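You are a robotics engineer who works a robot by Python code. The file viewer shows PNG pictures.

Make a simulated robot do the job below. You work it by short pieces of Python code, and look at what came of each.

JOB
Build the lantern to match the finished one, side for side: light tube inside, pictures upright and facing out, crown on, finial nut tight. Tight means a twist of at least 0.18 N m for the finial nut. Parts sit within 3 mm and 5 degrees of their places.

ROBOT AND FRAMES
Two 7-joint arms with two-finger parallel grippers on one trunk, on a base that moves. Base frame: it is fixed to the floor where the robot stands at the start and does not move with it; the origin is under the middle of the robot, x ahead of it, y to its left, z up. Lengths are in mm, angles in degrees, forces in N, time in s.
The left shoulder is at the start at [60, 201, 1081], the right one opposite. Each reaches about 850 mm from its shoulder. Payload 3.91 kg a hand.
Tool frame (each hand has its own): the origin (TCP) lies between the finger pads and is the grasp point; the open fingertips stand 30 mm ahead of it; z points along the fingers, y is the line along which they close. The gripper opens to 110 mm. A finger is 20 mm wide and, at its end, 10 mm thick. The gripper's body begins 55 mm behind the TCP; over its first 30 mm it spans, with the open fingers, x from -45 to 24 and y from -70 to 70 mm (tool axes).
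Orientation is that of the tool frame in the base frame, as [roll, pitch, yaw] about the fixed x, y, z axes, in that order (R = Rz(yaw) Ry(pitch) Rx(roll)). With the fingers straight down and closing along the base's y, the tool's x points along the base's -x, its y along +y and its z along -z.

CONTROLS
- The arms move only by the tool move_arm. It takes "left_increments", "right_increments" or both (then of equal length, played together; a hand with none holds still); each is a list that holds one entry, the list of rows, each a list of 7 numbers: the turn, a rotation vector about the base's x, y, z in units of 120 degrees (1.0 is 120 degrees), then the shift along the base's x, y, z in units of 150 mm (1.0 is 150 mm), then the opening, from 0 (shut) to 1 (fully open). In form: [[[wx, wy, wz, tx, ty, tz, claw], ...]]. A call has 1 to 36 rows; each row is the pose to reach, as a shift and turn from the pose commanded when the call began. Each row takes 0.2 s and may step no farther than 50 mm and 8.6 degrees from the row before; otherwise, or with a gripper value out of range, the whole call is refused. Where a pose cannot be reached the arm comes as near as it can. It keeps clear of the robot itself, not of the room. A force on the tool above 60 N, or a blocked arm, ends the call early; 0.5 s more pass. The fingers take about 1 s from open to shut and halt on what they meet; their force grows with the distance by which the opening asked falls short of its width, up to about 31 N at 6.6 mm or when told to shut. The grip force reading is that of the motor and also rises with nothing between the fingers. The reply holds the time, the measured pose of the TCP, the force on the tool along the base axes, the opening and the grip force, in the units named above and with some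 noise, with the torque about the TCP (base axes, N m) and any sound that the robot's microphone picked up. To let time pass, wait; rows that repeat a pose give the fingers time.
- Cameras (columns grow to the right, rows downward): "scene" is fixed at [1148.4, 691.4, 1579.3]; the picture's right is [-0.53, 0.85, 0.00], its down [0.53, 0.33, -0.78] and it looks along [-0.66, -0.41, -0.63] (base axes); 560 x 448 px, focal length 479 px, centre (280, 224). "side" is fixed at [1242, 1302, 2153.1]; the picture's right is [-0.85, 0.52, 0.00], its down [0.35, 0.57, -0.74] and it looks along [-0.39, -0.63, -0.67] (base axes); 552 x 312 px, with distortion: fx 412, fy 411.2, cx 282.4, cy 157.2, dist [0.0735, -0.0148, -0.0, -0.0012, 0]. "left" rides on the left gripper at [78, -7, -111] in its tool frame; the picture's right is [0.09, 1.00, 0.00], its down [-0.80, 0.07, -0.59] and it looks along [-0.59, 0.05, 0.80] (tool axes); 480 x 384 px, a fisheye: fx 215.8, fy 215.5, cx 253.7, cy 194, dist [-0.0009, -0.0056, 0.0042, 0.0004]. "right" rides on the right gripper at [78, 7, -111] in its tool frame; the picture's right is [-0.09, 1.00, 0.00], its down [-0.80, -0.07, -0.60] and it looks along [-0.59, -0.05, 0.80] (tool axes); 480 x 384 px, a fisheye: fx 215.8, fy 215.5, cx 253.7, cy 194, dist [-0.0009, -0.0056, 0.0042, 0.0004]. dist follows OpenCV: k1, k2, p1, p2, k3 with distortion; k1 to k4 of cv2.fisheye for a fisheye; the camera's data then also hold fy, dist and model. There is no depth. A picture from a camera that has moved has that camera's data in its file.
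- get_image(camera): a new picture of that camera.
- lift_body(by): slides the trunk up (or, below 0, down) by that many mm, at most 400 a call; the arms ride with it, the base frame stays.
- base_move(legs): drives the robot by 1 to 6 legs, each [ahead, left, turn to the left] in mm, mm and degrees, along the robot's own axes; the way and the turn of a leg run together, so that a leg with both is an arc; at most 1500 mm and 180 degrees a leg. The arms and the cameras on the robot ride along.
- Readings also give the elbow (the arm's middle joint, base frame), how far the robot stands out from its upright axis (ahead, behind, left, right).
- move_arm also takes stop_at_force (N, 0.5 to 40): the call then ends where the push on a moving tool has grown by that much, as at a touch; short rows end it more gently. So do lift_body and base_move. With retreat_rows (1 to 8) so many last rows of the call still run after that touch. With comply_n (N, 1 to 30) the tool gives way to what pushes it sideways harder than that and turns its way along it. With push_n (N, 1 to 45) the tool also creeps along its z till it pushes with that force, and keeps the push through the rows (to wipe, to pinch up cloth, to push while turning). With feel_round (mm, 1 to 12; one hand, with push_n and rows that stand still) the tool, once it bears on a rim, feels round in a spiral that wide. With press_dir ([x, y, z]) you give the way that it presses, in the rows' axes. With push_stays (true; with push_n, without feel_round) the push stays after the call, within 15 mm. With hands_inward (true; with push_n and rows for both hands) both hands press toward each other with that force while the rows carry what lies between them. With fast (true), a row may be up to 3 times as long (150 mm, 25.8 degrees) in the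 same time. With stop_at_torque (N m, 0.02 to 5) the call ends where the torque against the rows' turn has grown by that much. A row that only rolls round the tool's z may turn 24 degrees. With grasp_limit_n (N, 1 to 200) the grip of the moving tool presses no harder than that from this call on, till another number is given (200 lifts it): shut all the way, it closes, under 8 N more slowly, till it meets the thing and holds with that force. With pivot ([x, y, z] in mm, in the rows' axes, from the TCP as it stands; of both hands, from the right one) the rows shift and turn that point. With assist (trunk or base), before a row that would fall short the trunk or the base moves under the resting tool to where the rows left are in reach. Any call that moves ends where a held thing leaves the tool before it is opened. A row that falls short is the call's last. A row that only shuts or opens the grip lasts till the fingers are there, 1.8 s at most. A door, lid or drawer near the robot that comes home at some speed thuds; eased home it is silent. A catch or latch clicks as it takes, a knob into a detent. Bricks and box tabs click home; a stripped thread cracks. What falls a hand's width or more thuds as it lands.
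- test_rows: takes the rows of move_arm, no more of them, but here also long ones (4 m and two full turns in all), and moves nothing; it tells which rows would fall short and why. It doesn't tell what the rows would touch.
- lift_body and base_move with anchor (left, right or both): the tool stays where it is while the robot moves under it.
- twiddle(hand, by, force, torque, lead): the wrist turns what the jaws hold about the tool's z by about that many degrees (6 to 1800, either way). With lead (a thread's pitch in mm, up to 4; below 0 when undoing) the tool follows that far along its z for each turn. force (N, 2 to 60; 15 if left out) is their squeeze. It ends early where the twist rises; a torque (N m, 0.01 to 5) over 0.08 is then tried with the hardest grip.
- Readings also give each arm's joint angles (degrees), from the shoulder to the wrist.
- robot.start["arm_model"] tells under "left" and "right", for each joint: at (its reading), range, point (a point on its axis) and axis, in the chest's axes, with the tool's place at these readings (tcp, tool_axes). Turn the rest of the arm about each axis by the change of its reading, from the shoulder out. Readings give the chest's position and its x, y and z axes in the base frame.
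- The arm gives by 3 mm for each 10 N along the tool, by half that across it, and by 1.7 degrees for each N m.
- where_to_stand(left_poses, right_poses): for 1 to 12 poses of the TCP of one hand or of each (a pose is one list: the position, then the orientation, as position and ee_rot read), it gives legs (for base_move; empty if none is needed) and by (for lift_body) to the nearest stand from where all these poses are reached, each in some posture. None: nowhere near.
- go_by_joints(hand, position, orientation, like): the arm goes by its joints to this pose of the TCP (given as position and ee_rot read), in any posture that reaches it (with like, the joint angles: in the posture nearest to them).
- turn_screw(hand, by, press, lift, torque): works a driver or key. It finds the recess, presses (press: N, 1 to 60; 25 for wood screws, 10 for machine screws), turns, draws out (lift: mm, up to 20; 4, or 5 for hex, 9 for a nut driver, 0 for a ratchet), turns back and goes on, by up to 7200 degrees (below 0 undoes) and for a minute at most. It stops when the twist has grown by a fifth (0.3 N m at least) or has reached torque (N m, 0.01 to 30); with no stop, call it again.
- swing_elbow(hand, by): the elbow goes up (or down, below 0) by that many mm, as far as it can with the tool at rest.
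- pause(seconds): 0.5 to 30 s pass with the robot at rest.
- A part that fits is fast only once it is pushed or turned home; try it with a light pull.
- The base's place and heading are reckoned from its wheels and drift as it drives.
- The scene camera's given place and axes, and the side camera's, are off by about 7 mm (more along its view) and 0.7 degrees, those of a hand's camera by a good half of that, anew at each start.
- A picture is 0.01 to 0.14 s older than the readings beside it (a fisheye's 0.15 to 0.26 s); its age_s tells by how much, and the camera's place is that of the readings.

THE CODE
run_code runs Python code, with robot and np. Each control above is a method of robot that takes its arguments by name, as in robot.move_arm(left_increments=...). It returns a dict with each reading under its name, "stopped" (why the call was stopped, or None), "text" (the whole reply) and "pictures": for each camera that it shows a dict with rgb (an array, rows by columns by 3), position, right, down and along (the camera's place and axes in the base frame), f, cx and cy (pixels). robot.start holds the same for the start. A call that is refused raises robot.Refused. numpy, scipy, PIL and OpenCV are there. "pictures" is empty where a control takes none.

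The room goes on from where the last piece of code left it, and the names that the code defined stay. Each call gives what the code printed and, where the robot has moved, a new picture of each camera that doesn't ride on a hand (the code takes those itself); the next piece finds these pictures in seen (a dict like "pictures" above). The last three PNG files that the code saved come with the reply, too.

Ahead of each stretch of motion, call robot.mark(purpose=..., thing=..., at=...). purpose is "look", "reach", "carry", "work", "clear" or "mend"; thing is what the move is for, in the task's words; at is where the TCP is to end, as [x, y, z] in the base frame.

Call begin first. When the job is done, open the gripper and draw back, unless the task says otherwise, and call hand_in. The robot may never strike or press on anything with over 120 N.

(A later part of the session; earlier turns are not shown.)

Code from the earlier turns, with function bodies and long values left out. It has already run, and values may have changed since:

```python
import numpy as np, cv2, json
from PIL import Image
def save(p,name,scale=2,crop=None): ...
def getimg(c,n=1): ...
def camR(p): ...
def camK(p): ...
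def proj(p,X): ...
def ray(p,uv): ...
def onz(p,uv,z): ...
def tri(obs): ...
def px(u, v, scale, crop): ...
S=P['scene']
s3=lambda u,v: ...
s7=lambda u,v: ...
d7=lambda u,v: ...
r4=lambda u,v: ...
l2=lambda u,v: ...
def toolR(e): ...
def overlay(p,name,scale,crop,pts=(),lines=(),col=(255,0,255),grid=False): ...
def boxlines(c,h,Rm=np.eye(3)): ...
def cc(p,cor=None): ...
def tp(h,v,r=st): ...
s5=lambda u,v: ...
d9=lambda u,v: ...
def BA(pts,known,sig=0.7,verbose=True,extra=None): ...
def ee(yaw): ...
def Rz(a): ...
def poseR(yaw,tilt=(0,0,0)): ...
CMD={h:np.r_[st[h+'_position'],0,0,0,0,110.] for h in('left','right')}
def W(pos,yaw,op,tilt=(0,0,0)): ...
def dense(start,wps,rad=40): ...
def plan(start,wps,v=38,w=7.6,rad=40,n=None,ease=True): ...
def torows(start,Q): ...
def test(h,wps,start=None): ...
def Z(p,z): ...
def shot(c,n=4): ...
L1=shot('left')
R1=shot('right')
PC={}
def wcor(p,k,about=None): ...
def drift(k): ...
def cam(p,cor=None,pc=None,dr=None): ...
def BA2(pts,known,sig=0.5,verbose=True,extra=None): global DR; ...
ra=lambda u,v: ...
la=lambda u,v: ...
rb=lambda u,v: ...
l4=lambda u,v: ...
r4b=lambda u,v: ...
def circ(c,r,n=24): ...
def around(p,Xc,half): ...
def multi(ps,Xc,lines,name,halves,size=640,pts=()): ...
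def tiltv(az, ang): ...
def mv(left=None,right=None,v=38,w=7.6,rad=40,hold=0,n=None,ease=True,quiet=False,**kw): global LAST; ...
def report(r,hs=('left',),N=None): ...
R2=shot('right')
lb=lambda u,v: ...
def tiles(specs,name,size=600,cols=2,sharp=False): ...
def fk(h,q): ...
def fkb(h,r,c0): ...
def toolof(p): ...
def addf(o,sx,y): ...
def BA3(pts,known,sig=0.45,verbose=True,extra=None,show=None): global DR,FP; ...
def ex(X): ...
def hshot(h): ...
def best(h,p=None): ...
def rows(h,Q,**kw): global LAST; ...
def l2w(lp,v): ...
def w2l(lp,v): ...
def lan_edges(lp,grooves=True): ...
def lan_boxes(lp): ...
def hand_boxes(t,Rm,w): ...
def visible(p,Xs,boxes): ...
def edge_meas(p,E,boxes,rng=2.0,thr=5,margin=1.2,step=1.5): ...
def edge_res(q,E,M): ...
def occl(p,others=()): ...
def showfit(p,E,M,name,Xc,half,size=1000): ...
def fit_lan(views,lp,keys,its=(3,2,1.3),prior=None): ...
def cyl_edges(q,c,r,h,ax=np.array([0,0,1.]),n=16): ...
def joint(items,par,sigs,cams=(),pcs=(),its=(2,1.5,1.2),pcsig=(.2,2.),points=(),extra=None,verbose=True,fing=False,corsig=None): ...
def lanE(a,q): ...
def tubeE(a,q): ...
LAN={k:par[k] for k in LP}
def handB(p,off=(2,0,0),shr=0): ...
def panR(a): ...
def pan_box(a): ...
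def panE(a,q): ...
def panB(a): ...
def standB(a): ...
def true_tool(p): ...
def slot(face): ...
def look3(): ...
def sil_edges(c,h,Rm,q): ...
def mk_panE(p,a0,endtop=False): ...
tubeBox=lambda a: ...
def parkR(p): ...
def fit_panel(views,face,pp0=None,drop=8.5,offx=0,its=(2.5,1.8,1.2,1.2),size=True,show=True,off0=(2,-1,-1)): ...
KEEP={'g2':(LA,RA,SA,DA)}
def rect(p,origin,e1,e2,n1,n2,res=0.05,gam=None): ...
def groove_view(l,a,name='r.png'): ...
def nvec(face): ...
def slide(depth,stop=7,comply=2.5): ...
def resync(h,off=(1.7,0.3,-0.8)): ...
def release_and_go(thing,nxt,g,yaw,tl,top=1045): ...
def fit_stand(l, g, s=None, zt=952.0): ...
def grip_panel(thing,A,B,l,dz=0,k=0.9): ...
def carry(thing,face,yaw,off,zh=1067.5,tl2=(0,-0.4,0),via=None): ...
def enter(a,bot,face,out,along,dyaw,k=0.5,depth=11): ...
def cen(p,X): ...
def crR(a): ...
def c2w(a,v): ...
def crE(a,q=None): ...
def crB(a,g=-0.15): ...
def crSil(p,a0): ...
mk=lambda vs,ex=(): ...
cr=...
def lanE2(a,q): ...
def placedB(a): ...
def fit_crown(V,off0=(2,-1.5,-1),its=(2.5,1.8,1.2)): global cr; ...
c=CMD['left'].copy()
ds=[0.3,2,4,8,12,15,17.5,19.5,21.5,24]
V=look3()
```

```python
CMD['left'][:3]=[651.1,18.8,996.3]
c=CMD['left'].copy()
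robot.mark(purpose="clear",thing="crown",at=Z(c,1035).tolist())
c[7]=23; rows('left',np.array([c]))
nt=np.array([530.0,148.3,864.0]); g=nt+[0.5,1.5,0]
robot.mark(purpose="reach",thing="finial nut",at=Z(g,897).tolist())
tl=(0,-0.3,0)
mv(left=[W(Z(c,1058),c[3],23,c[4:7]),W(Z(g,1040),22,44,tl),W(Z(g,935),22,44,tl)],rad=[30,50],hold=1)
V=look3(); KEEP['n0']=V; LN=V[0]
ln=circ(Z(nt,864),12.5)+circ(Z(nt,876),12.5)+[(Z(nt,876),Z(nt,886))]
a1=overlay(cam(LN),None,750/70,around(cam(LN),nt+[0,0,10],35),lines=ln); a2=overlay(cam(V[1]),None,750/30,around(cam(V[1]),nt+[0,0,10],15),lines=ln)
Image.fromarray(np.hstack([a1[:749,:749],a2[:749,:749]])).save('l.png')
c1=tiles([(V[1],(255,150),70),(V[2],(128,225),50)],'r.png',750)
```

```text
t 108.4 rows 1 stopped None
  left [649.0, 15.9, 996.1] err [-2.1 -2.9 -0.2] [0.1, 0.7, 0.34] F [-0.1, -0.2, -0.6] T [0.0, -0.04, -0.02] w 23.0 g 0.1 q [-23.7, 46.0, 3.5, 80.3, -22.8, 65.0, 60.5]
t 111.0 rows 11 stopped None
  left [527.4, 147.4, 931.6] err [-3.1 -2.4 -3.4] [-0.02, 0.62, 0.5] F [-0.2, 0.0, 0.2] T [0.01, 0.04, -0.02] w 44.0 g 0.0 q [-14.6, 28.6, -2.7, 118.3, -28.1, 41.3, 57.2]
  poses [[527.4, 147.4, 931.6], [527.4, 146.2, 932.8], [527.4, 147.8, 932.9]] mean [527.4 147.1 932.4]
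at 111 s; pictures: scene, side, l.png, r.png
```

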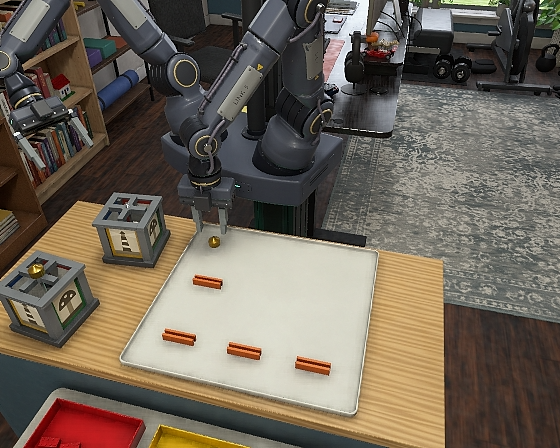

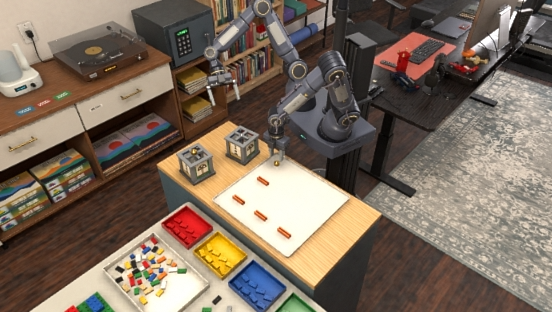

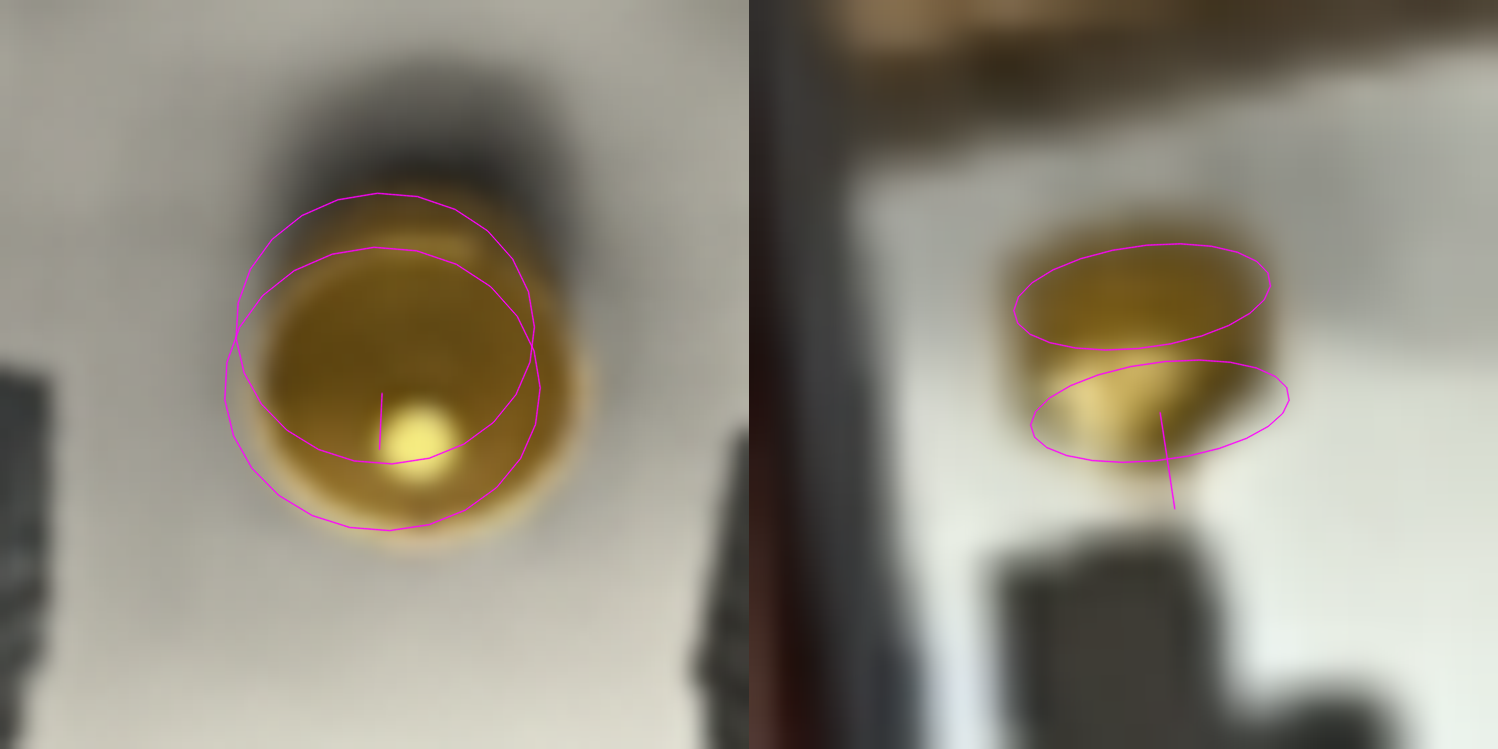

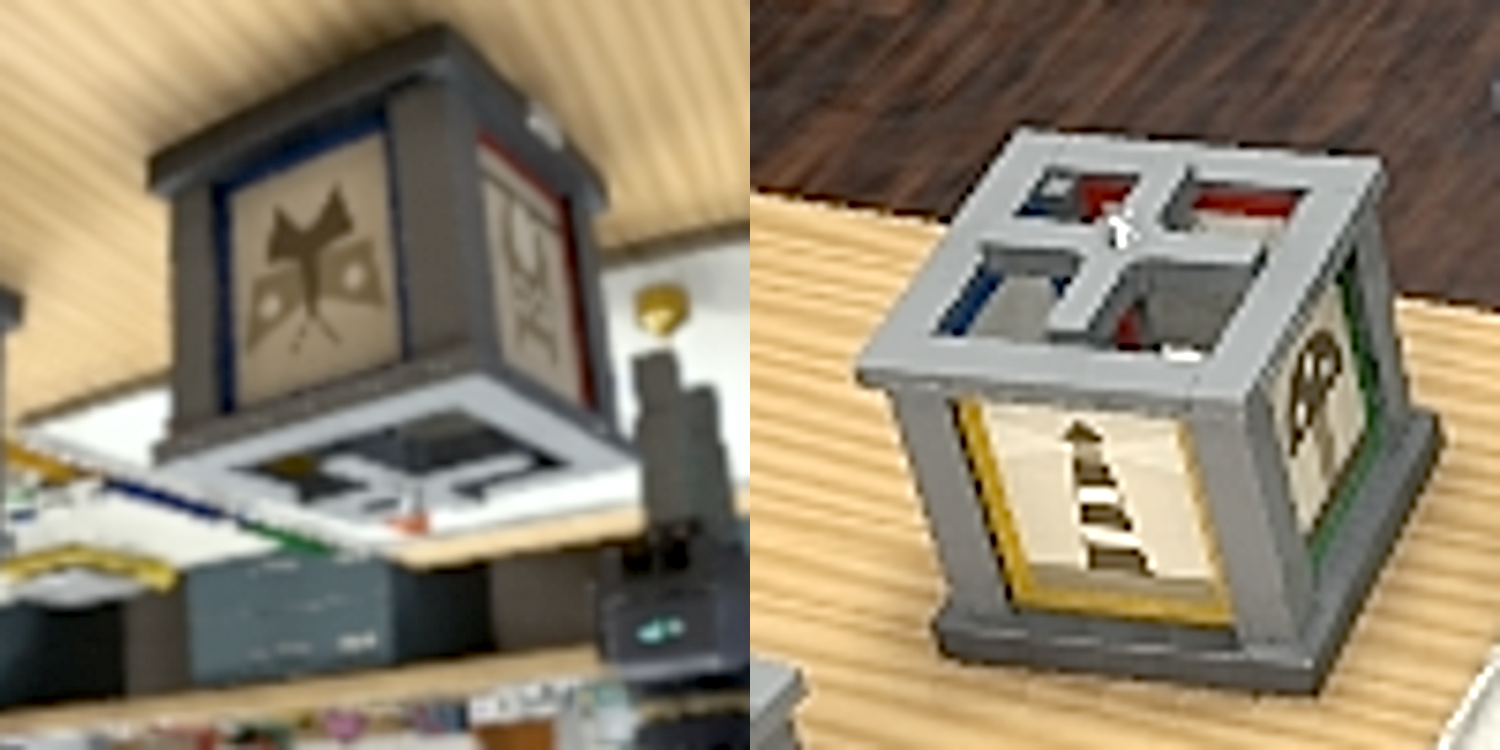

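```python
def nutE(a,q):
    c=np.array([a['nx'],a['ny'],a['nz']]); r,h=a['nr'],a['nh']
    o=np.asarray(q['position'])-c; el=np.degrees(np.arctan2(o[2],np.hypot(o[0],o[1]))); o[2]=0; d=np.linalg.norm(o); e1=o/d; e2=np.array([-e1[1],e1[0],0]); a0=np.arccos(r/d)
    pt=lambda t,z:c+r/np.cos(np.pi/32)*0.998*(np.cos(t)*e1+np.sin(t)*e2)+[0,0,z]
    E=[(pt(a0,0),pt(a0,h)),(pt(-a0,0),pt(-a0,h))]
    A=np.linspace(-a0,a0,7); E+=[(pt(A[i],0),pt(A[i+1],0)) for i in range(6)]
    if el>45: A=np.linspace(a0,2*np.pi-a0,9); E+=[(pt(A[i],h),pt(A[i+1],h)) for i in range(8)]
    return np.array(E)
nn=dict(nx=530,ny=148.3,nz=862.3,nr=13.2,nh=11.5)
PC[LN['id']]=np.array([0,0,0,1.5,-2.5,0]); PC[V[1]['id']]=np.zeros(6)
hb=handB(LN,(1,-2,0))
vs=[LN,V[1],V[2],S,R1,L1,KEEP['g2'][0]]
nn,Ms=joint([(p,nutE,(lambda a,p=p:hb if p in(vs[0],) or p is vs[1] else [])) if False else (p,nutE,lambda a:[]) for p in vs],nn,dict(nx=2,ny=2,nz=1.5,nr=1,nh=1.5),pcs=[LN['id']],pcsig=(.15,2.5),its=(2.5,1.5,1.2))
nc=np.array([nn['nx'],nn['ny'],nn['nz']])
t,Rm=true_tool(LN); print('true tool',t,'true-cmd',t-CMD['left'][:3],'nut in tool',(nc-t)@Rm)
fl=[]
for s in(-1,1): fl+=boxlines(t+Rm@np.array([0,s*28,15]),np.array([9.5,5,15]),Rm)
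ims=[cv2.resize(showfit(p,list(nutE(nn,cam(p)))+fl,M,None,nc+[0,0,dz],hh,750),(750,750)) for p,M,hh,dz in zip(vs[:3],Ms,(50,22,22),(15,30,25))]
Image.fromarray(np.hstack(ims)).resize((1800,600)).save('l.png')
```

```text
nx=530.49(0.23) ny=148.44(0.30) nz=861.90(0.55) nr=12.51(0.17) nh=12.46(0.97)
L56 [-0.03, -0.02, -0.01, 1.27, -2.58, 0.15]
n/med [(26, 0.08), (2, 0.12), (4, 0.06), (4, 0.12), (8, 0.08), (6, 0.19), (16, 0.13)]
true tool [528.7 145.1 933. ] true-cmd [-1.8 -4.7 -2. ] nut in tool [-3.2  2.3 71.1]
at 111 s; pictures: l.png
```

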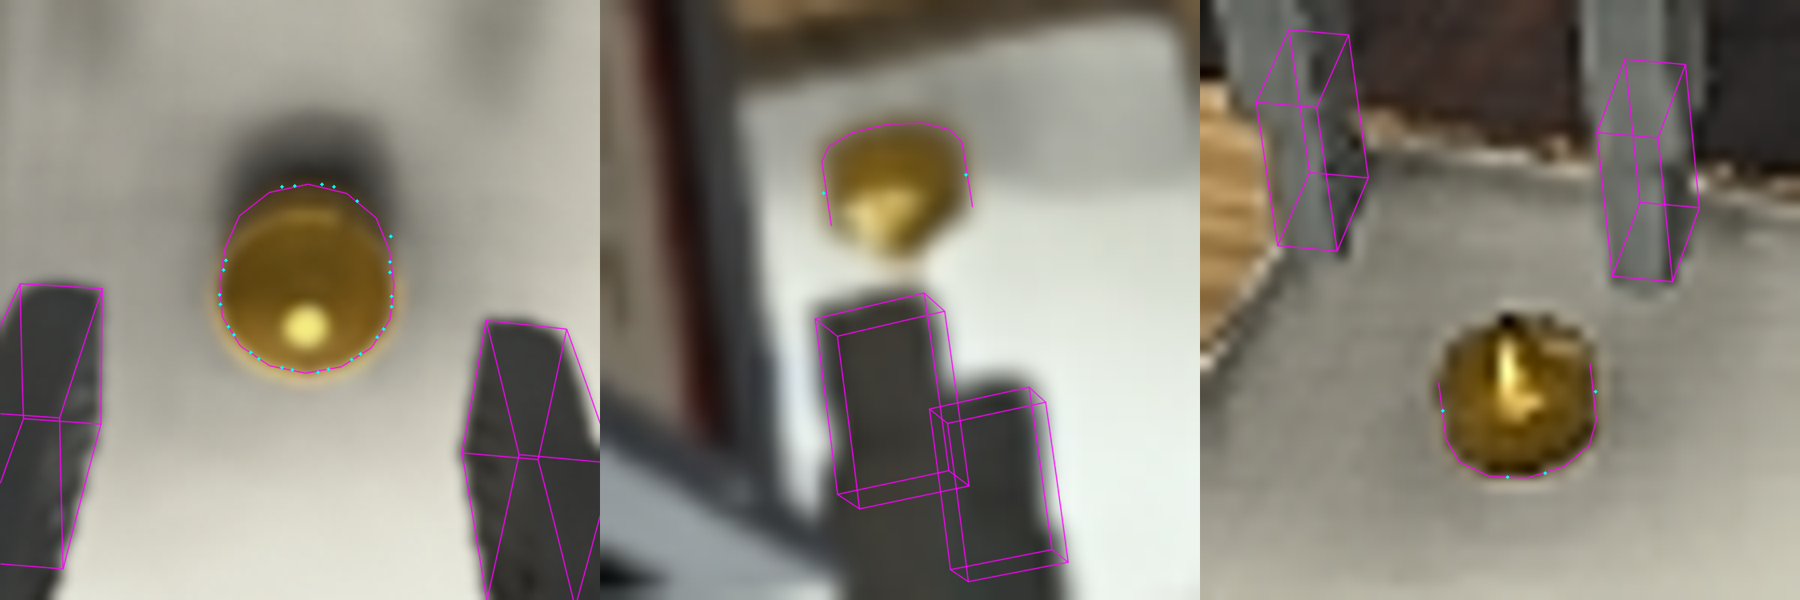

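```python
c=CMD['left'].copy(); d=poseR(22)@np.array([-2.6,2.0,0]); gp=c[:3]+d+[0,0,-36.8]; tl=(0,-0.7,0)
robot.mark(purpose="reach",thing="finial nut",at=gp.tolist())
rows('left',np.array([W(Z(gp,922),21.8,42,tl),W(Z(gp,908),21.8,38,tl),W(Z(gp,901),21.8,36,tl),W(gp,21.8,36,tl),W(gp,21.8,36,tl)]))
V=look3(); LN=V[0]
def toolcirc(l,x,y,z,r):
    t,Rm=toolof(l); a_=np.linspace(0,2*np.pi,33); Pp=t+np.c_[x+r*np.cos(a_),y+r*np.sin(a_),np.full(33,z)]@Rm.T
    return list(zip(Pp[:-1],Pp[1:]))
def nutview(l,zb,x=0,y=0,sc=10):
    t,Rm=toolof(l); q=cc(l); ln=toolcirc(l,x,y,zb,13.2)+toolcirc(l,x,y,zb-12,13.2)+[(t+Rm@np.array([x,y,zb-12]),t+Rm@np.array([x,y,zb-22]))]
    return overlay(q,None,sc,(213,133,288,208),lines=ln)
a2=overlay(cam(V[1]),None,750/30,around(cam(V[1]),nc+[0,0,10],15),lines=circ(nc,13.2)+circ(nc+[0,0,12],13.2))
Image.fromarray(np.hstack([nutview(LN,34.5),a2])).save('l.png')
```

```text
t 112.0 rows 5 stopped None
  left [529.0, 152.0, 897.9] err [-3.2 -0.6 -0.3] [-0.15, 0.53, 0.7] F [0.1, -0.1, 0.3] T [0.01, 0.01, -0.01] w 36.0 g 0.1 q [-13.7, 33.3, -5.0, 119.4, -30.9, 34.4, 58.4]
  poses [[529.0, 152.0, 897.9], [529.1, 151.3, 899.2], [529.3, 151.4, 899.0]] mean [529.1 151.5 898.7]
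at 112 s; pictures: scene, side, l.png
```

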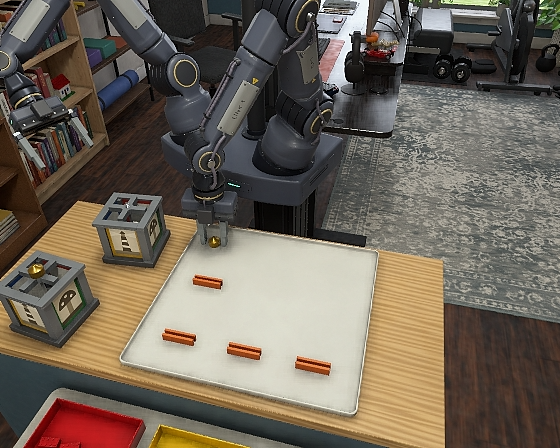

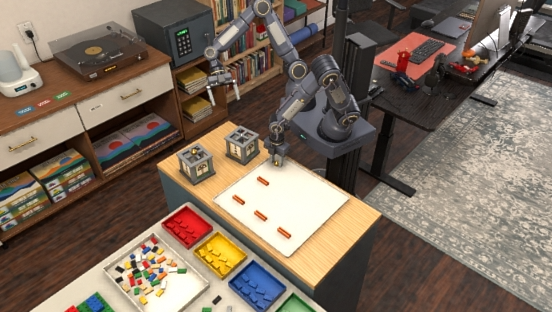

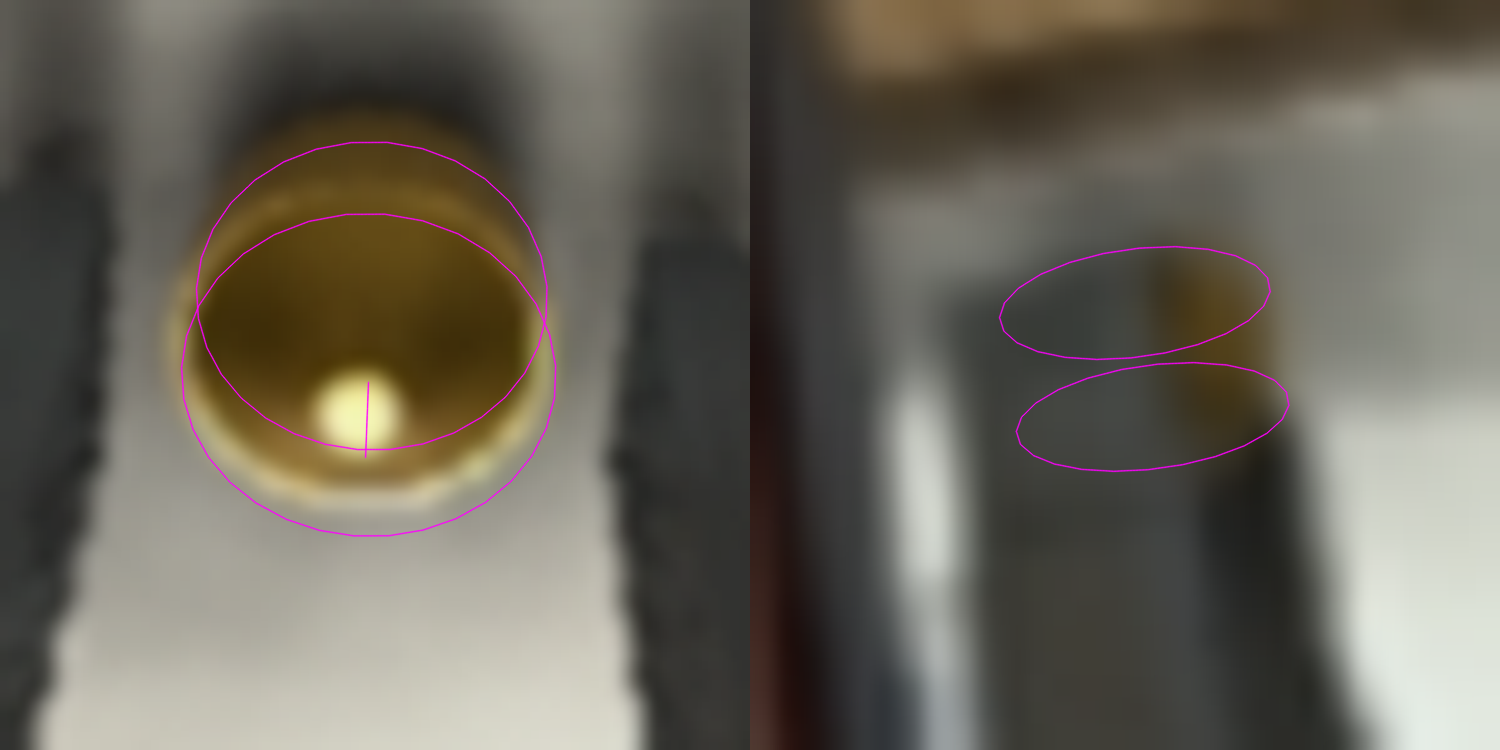

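```python
t,Rm=toolof(LN); t=t+[1.3,-2.2,-1.5]; print(t)
fl=[]
for s in(-1,1): fl+=boxlines(t+Rm@np.array([0,s*24,15]),np.array([9.5,5,15]),Rm)
ims=[]
for p,hh in((V[1],18),(V[2],18)):
    q=dict(cam(p)); q['rgb']=(np.clip(q['rgb']/140,0,1)**0.8*255).astype(np.uint8)
    ims.append(np.vstack([overlay(q,None,20,around(q,nc+[0,0,15],hh),lines=circ(nc,13.2)+fl),overlay(q,None,20,around(q,nc+[0,0,15],hh))]))
Image.fromarray(np.hstack(ims)).save('l.png')
```

```text
[530.6 149.2 897.5]
at 112 s; pictures: l.png
```

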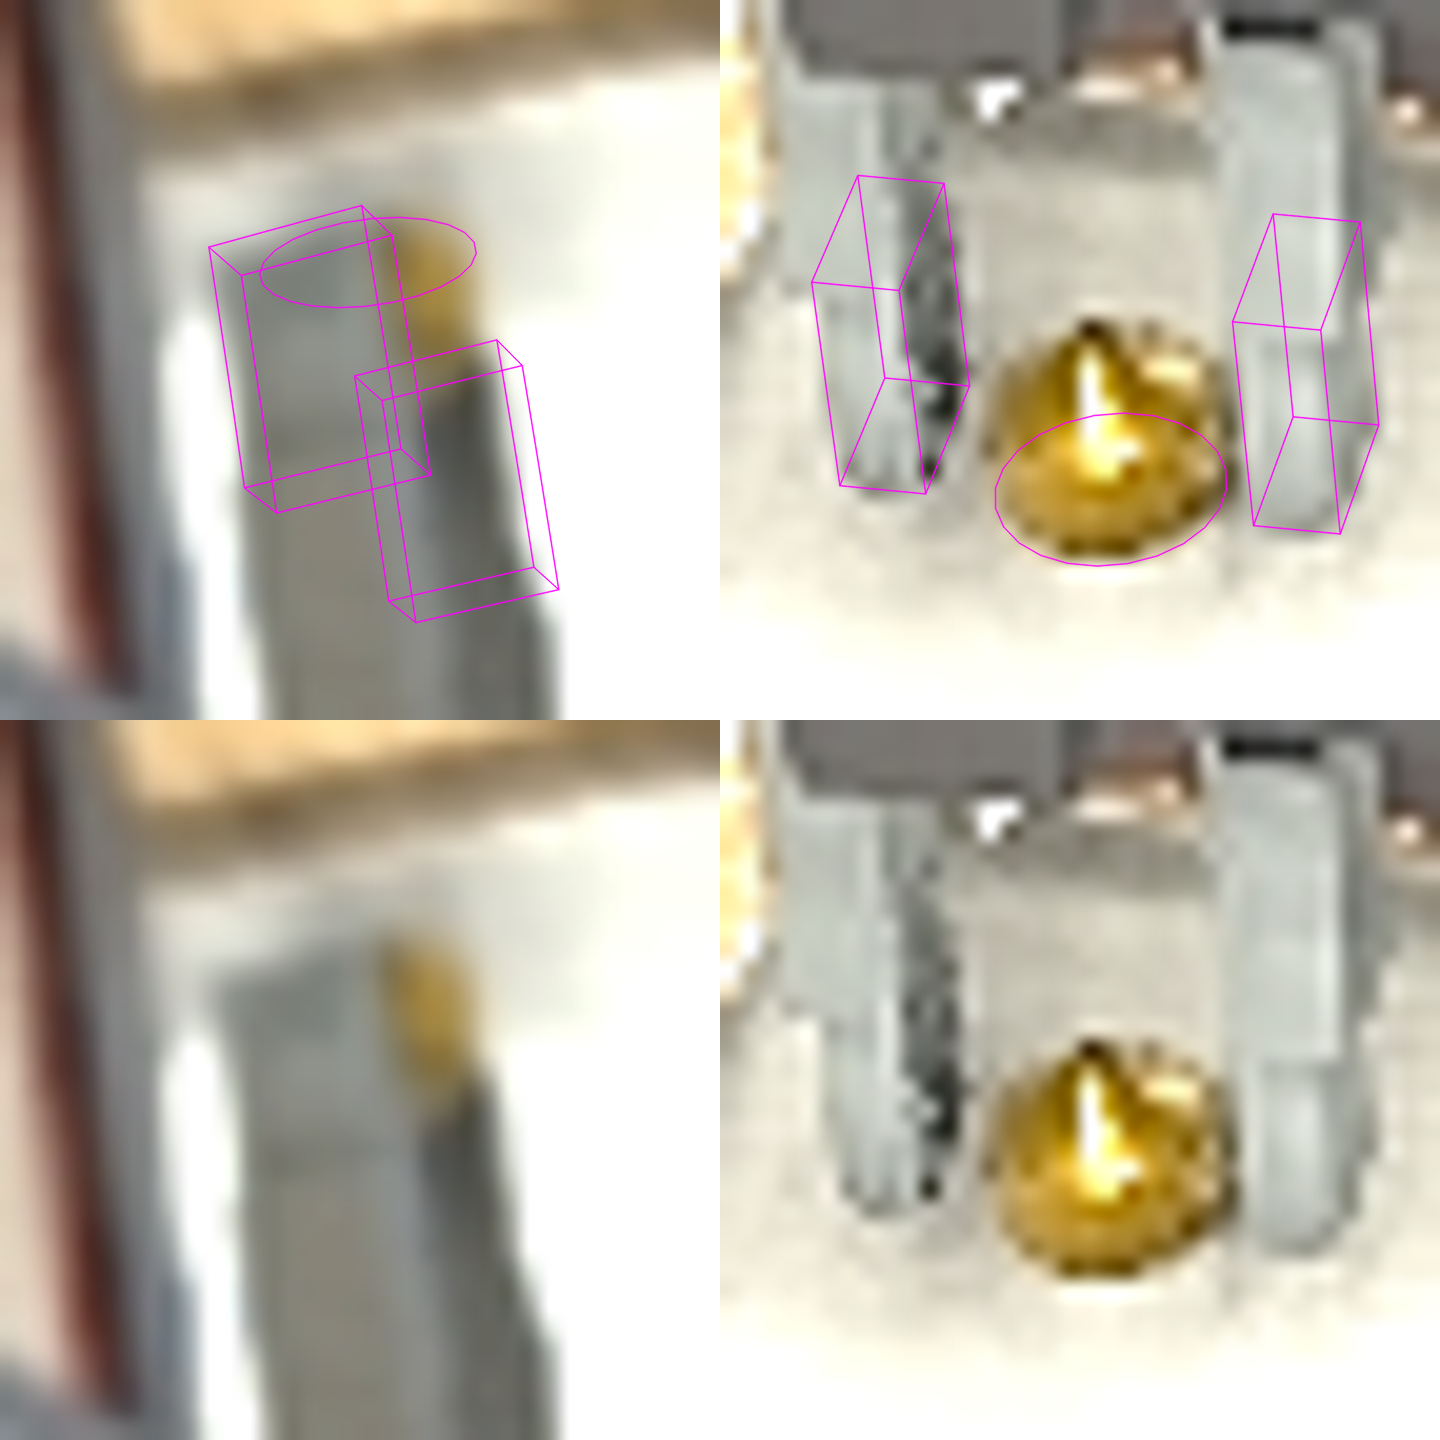

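```python
c=CMD['left'].copy(); gp=c[:3]+poseR(22)@np.array([0.8,-0.4,0])+[0,0,-2.3]
rows('left',np.array([W(gp,21.8,34,tl),W(gp,21.8,0,tl)]))
V=look3(); LN=V[0]; KEEP['n1']=V
t,Rm=toolof(LN); t=t+[1.3,-2.2,-1.5]; print(t)
fl=[]
for s in(-1,1): fl+=boxlines(t+Rm@np.array([0,s*18,15]),np.array([9.5,5,15]),Rm)
q=dict(cam(V[1])); q['rgb']=(np.clip(q['rgb']/140,0,1)**0.8*255).astype(np.uint8)
Image.fromarray(np.hstack([nutview(LN,34.5),overlay(q,None,25,around(q,nc+[0,0,15],15),lines=circ(nc,13.2)+fl)])).save('l.png')
rodp=np.array([LAN['cx'],LAN['cy'],0])
print(test('left',[W(Z(gp,1040),40,0),W(Z(rodp,1040),125,0),W(Z(rodp,1018),125,0),W(Z(rodp,1017),-120,0),W(Z(rodp,1017),-200,0)]))
```

```text
t 112.9 rows 2 stopped None
  left [528.7, 150.7, 896.4] err [-2.9 -1.3  0.5] [-0.15, 0.53, 0.7] F [-0.1, -0.2, 0.1] T [0.0, -0.05, -0.01] w 24.0 g 30.2 q [-13.8, 33.8, -5.2, 119.4, -31.0, 33.9, 58.7]
  poses [[528.7, 150.7, 896.4], [529.1, 150.5, 896.5], [529.7, 149.0, 895.2]] mean [529.2 150.1 896. ]
[531.  146.8 893.7]
every row is in reach
at 113 s; pictures: scene, side, l.png
```

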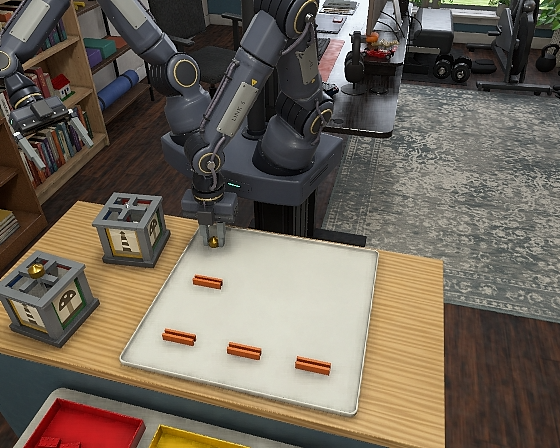

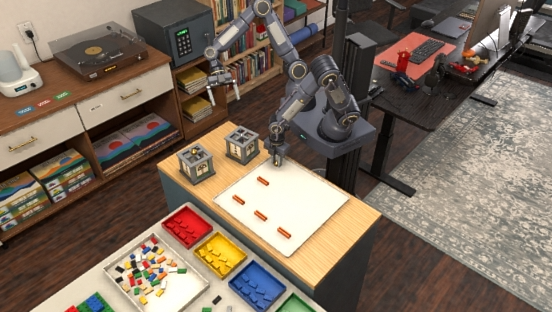

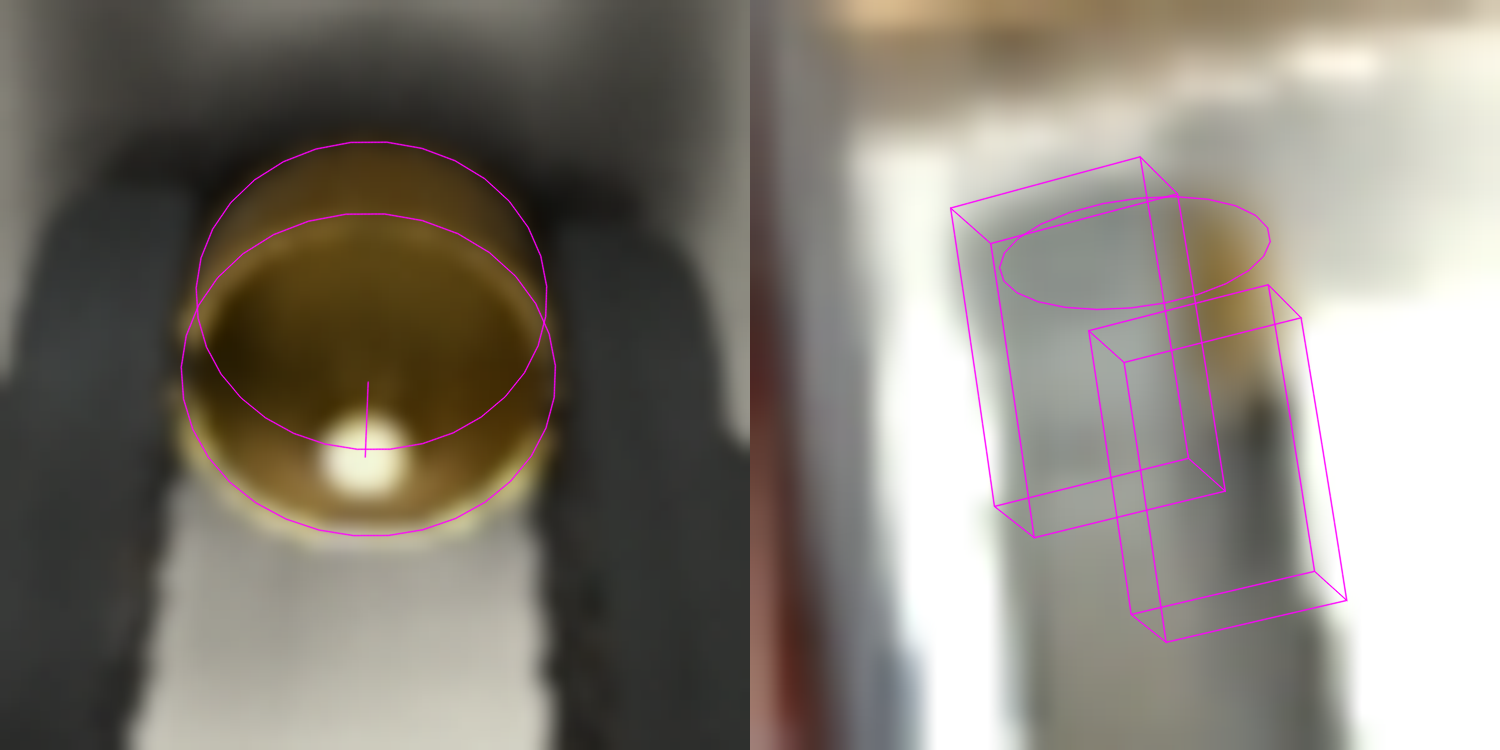

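```python
# crown and base as they now stand
a0=dict(LAN); a0.update(cr); a0.update(kx=628.3,ky=7.2,kz=965.9,kyaw=22.3,krx=0,kry=0)
rid=V[1]['id']; PC[rid]=np.zeros(6)
items=[(p,lanE,lambda a:lan_boxes(a)+placedB(a)+crB(a,1.2)+occl(R2)) for p in V[1:3]]+[(p,crSil(p,a0),lambda a:crB(a)+lan_boxes(a)+occl(R2)) for p in V[1:4]]
a0,Ms=joint(items,a0,dict(cx=1,cy=1,yaw=1,kx=2,ky=2,kz=1,kyaw=1,krx=.5,kry=.5),pcs=[rid],pcsig=(.05,.4))
robot.mark(purpose="carry",thing="finial nut",at=[628.3,7.2,1018])
c=CMD['left'].copy(); tgt=rodp+[-0.3,1.8,0]; tl2=(0.1,-0.55,0)
mv(left=[W(Z(c,1058),40,0,c[4:7]),W(Z(tgt,1058),112,0,tl2),W(Z(tgt,1027),112,0,tl2)],rad=[50,20],hold=2)
V=look3(); KEEP['n2']=V
c1=tiles([(V[0],(255,165),110),(V[1],(255,175),45),(V[2],(125,205),35),(V[3],(241,130),22)],'l.png',750)
```

```text
cx=628.29(0.15) cy=7.19(0.18) yaw=22.17(0.10) kx=628.56(0.21) ky=6.43(0.25) kz=965.60(0.18) kyaw=22.45(0.26) krx=-0.27(0.15) kry=0.31(0.15)
R61 [0.03, 0.0, -0.01, 0.14, -0.1, 0.24]
n/med [(287, 0.15), (242, 0.17), (144, 0.29), (172, 0.19), (75, 0.38)]
t 116.6 rows 18 stopped None
  left [627.3, 6.9, 1026.4] err [-0.7 -2.1 -0.6] [-0.47, -0.14, 0.3] F [0.3, 0.3, -0.1] T [0.0, 0.0, 0.0] w 23.6 g 31.0 q [-36.7, 41.9, -12.1, 83.3, -10.7, 64.3, 144.5]
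  poses [[627.3, 6.9, 1026.4], [626.4, 7.7, 1027.8], [627.7, 7.6, 1026.4]] mean [ 627.2    7.4 1026.9]
at 117 s; pictures: scene, side, l.png
```

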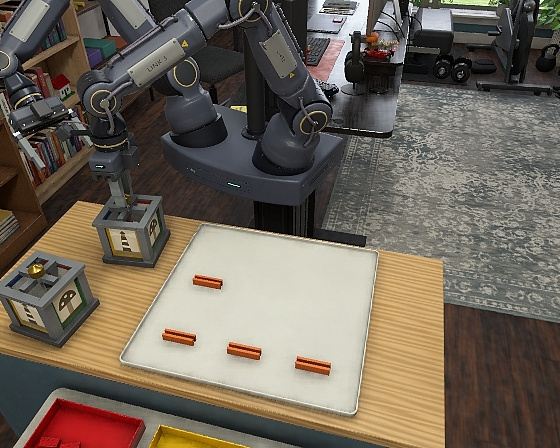

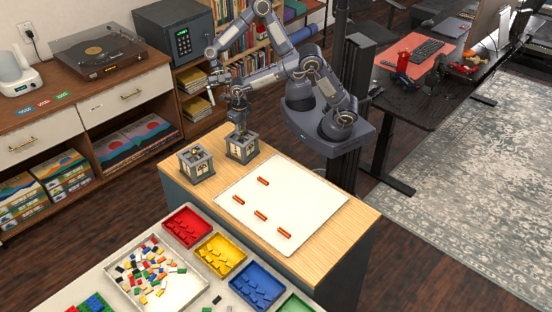

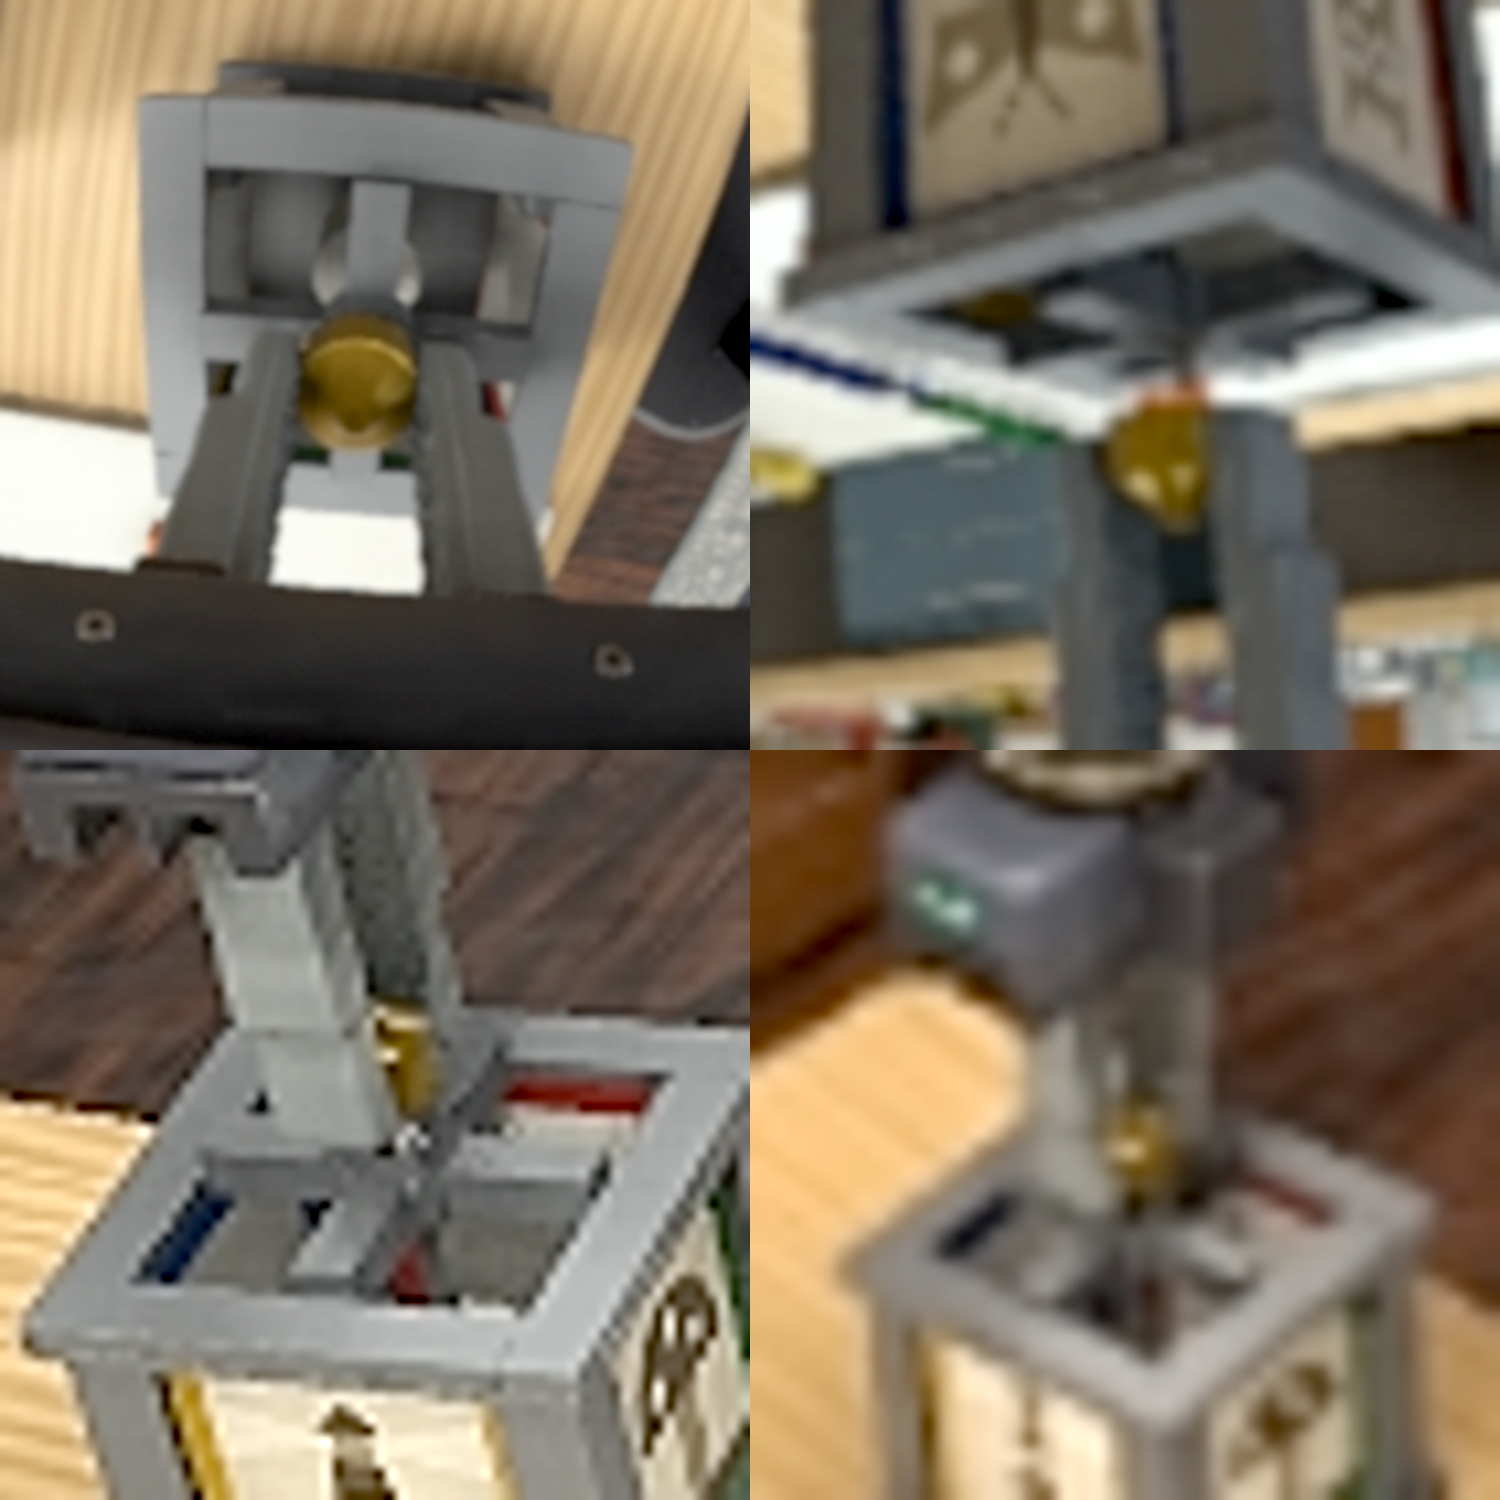

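```python
a0.update(krx=0,kry=0)
def fit_nut(V,zb=34.5,off0=(1.8,-1,-1)):
    l=V[0]; rid=V[1]['id']; PC[l['id']]=np.r_[0,0,0,off0].astype(float); PC[rid]=np.zeros(6)
    t,Rm=true_tool(l); hB=hand_boxes(t,Rm,l['r']['left_width']+3)+[(t+Rm@np.array([0,0,24.]),np.array([15,15,12.]),Rm)]
    items=[(p,lanE,lambda a:lan_boxes(a)+placedB(a)+crB(a,1.2)+hB+occl(R2)) for p in V[:3]]+[(p,crSil(p,a0),lambda a:crB(a)+lan_boxes(a)+hB+occl(R2)) for p in V[:3]]
    a,Ms=joint(items,a0,dict(cx=.5,cy=.5,yaw=1,kx=.5,ky=.5,kz=.2,kyaw=1),pcs=[l['id'],rid],pcsig=(.2,2.5),its=(3.5,2,1.2),extra=lambda a,cor,pc:pc[rid]/np.repeat([.05,.4],3))
    t,Rm=true_tool(l); n=t+Rm@np.array([0,0,zb])
    print('nut bottom - rod foot',np.round(n-[a['cx'],a['cy'],a['z']],2).tolist(),'true-cmd',t-CMD['left'][:3],'tilt',np.round(np.degrees(Rm[:2,2]),2).tolist())
    ln=circ(n,13.4)+circ(n+[0,0,12],13.4)+[(n,n+[0,0,22])]+[(l2w(a,(0,0,103))[0],l2w(a,(0,0,111))[0])]
    ims=[cv2.resize(showfit(p,ln+(list(crE(a)) if i==0 else []),Ms[3+i] if i==0 else [],None,n,hh,750),(750,750)) for i,(p,hh) in enumerate(zip(V[:2],(90,20)))]
    ims+=[nutview(l,zb),cv2.resize(showfit(V[2],ln,[],None,n,15,750),(750,750))]
    Image.fromarray(np.vstack([np.hstack(ims[:2]),np.hstack(ims[2:])])).save('l.png')
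    return a,n
an,nb=fit_nut(V)
```

```text
cx=628.36(0.14) cy=7.30(0.16) yaw=22.09(0.10) kx=628.54(0.19) ky=6.67(0.18) kz=965.57(0.13) kyaw=22.53(0.15)
L62 [-0.01, -0.01, 0.18, 2.76, -1.17, -0.47]
R63 [0.04, 0.01, -0.02, 0.17, -0.3, 0.19]
n/med [(126, 0.17), (278, 0.1), (240, 0.17), (387, 0.17), (139, 0.31), (144, 0.22)]
nut bottom - rod foot [2.25, -1.22, 116.23] true-cmd [ 2.3 -2.7 -1.1] tilt [0.53, -0.41]
at 117 s; pictures: l.png
```

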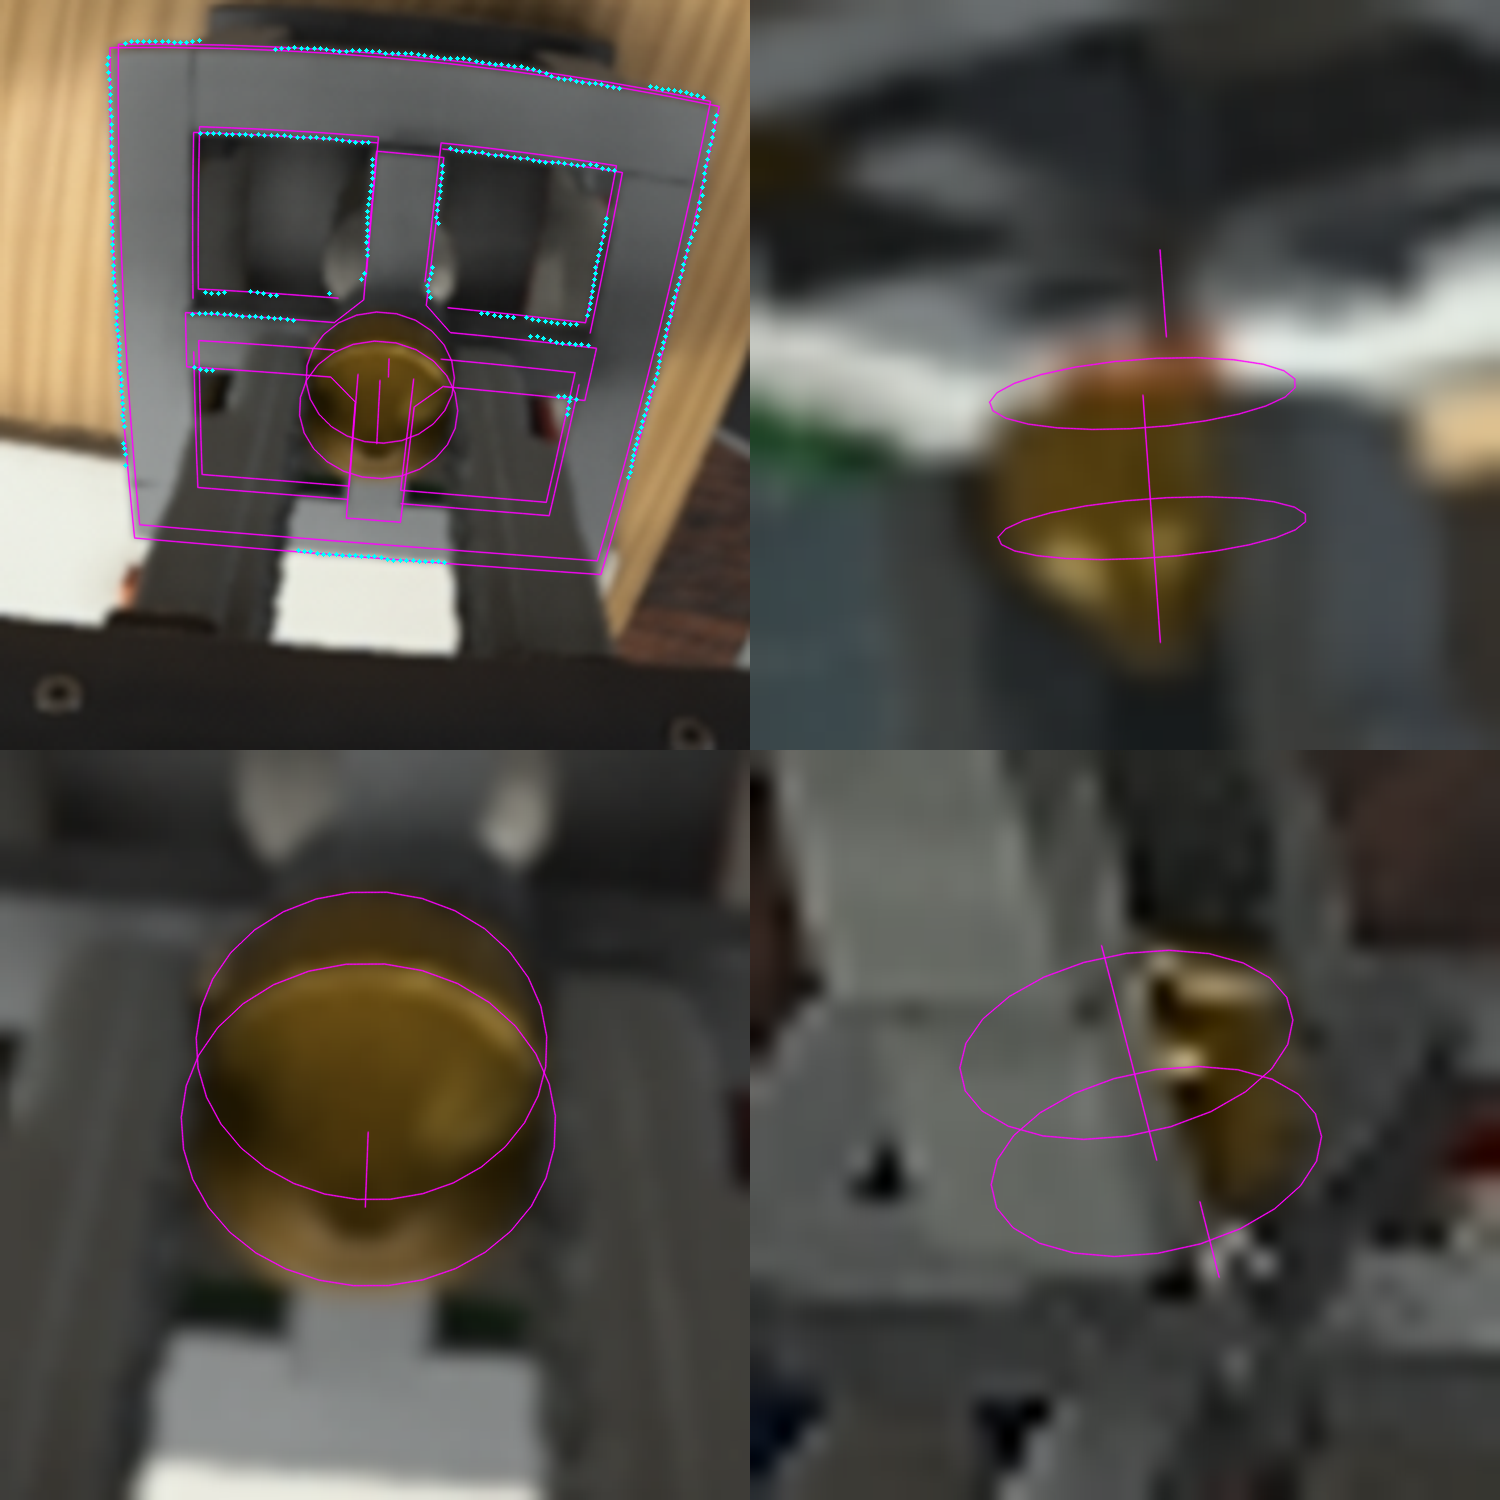

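```python
c=CMD['left'].copy(); c[:2]+=[-2.0,1.2]; c[4:6]+=[0.4,0.5]
rows('left',np.array([c-np.r_[0,0,d,np.zeros(5)] for d in(2,4,4,4)]))
V=look3(); KEEP['n3']=V
an,nb=fit_nut(V)
```

```text
t 117.5 rows 4 stopped None
  left [625.6, 8.6, 1022.6] err [-0.4 -1.6 -0.4] [-0.56, -0.08, 0.2] F [-0.3, -0.1, -0.9] T [-0.01, 0.0, 0.03] w 23.6 g 30.8 q [-36.8, 42.1, -12.2, 83.7, -10.8, 64.2, 144.7]
  poses [[625.6, 8.6, 1022.6], [624.3, 8.3, 1024.5], [624.8, 6.6, 1021.4]] mean [ 624.9    7.8 1022.8]
cx=628.35(0.14) cy=7.31(0.16) yaw=22.11(0.10) kx=628.63(0.19) ky=6.61(0.19) kz=965.57(0.13) kyaw=22.54(0.15)
L64 [0.03, -0.04, 0.19, 2.53, 0.66, 1.0]
R65 [0.04, 0.01, -0.02, 0.15, -0.25, 0.17]
n/med [(123, 0.15), (275, 0.1), (239, 0.16), (356, 0.17), (133, 0.28), (146, 0.21)]
nut bottom - rod foot [-1.02, -0.08, 112.71] true-cmd [ 1.3 -3.  -0.6] tilt [0.2, 0.11]
at 118 s; pictures: scene, side, l.png
```

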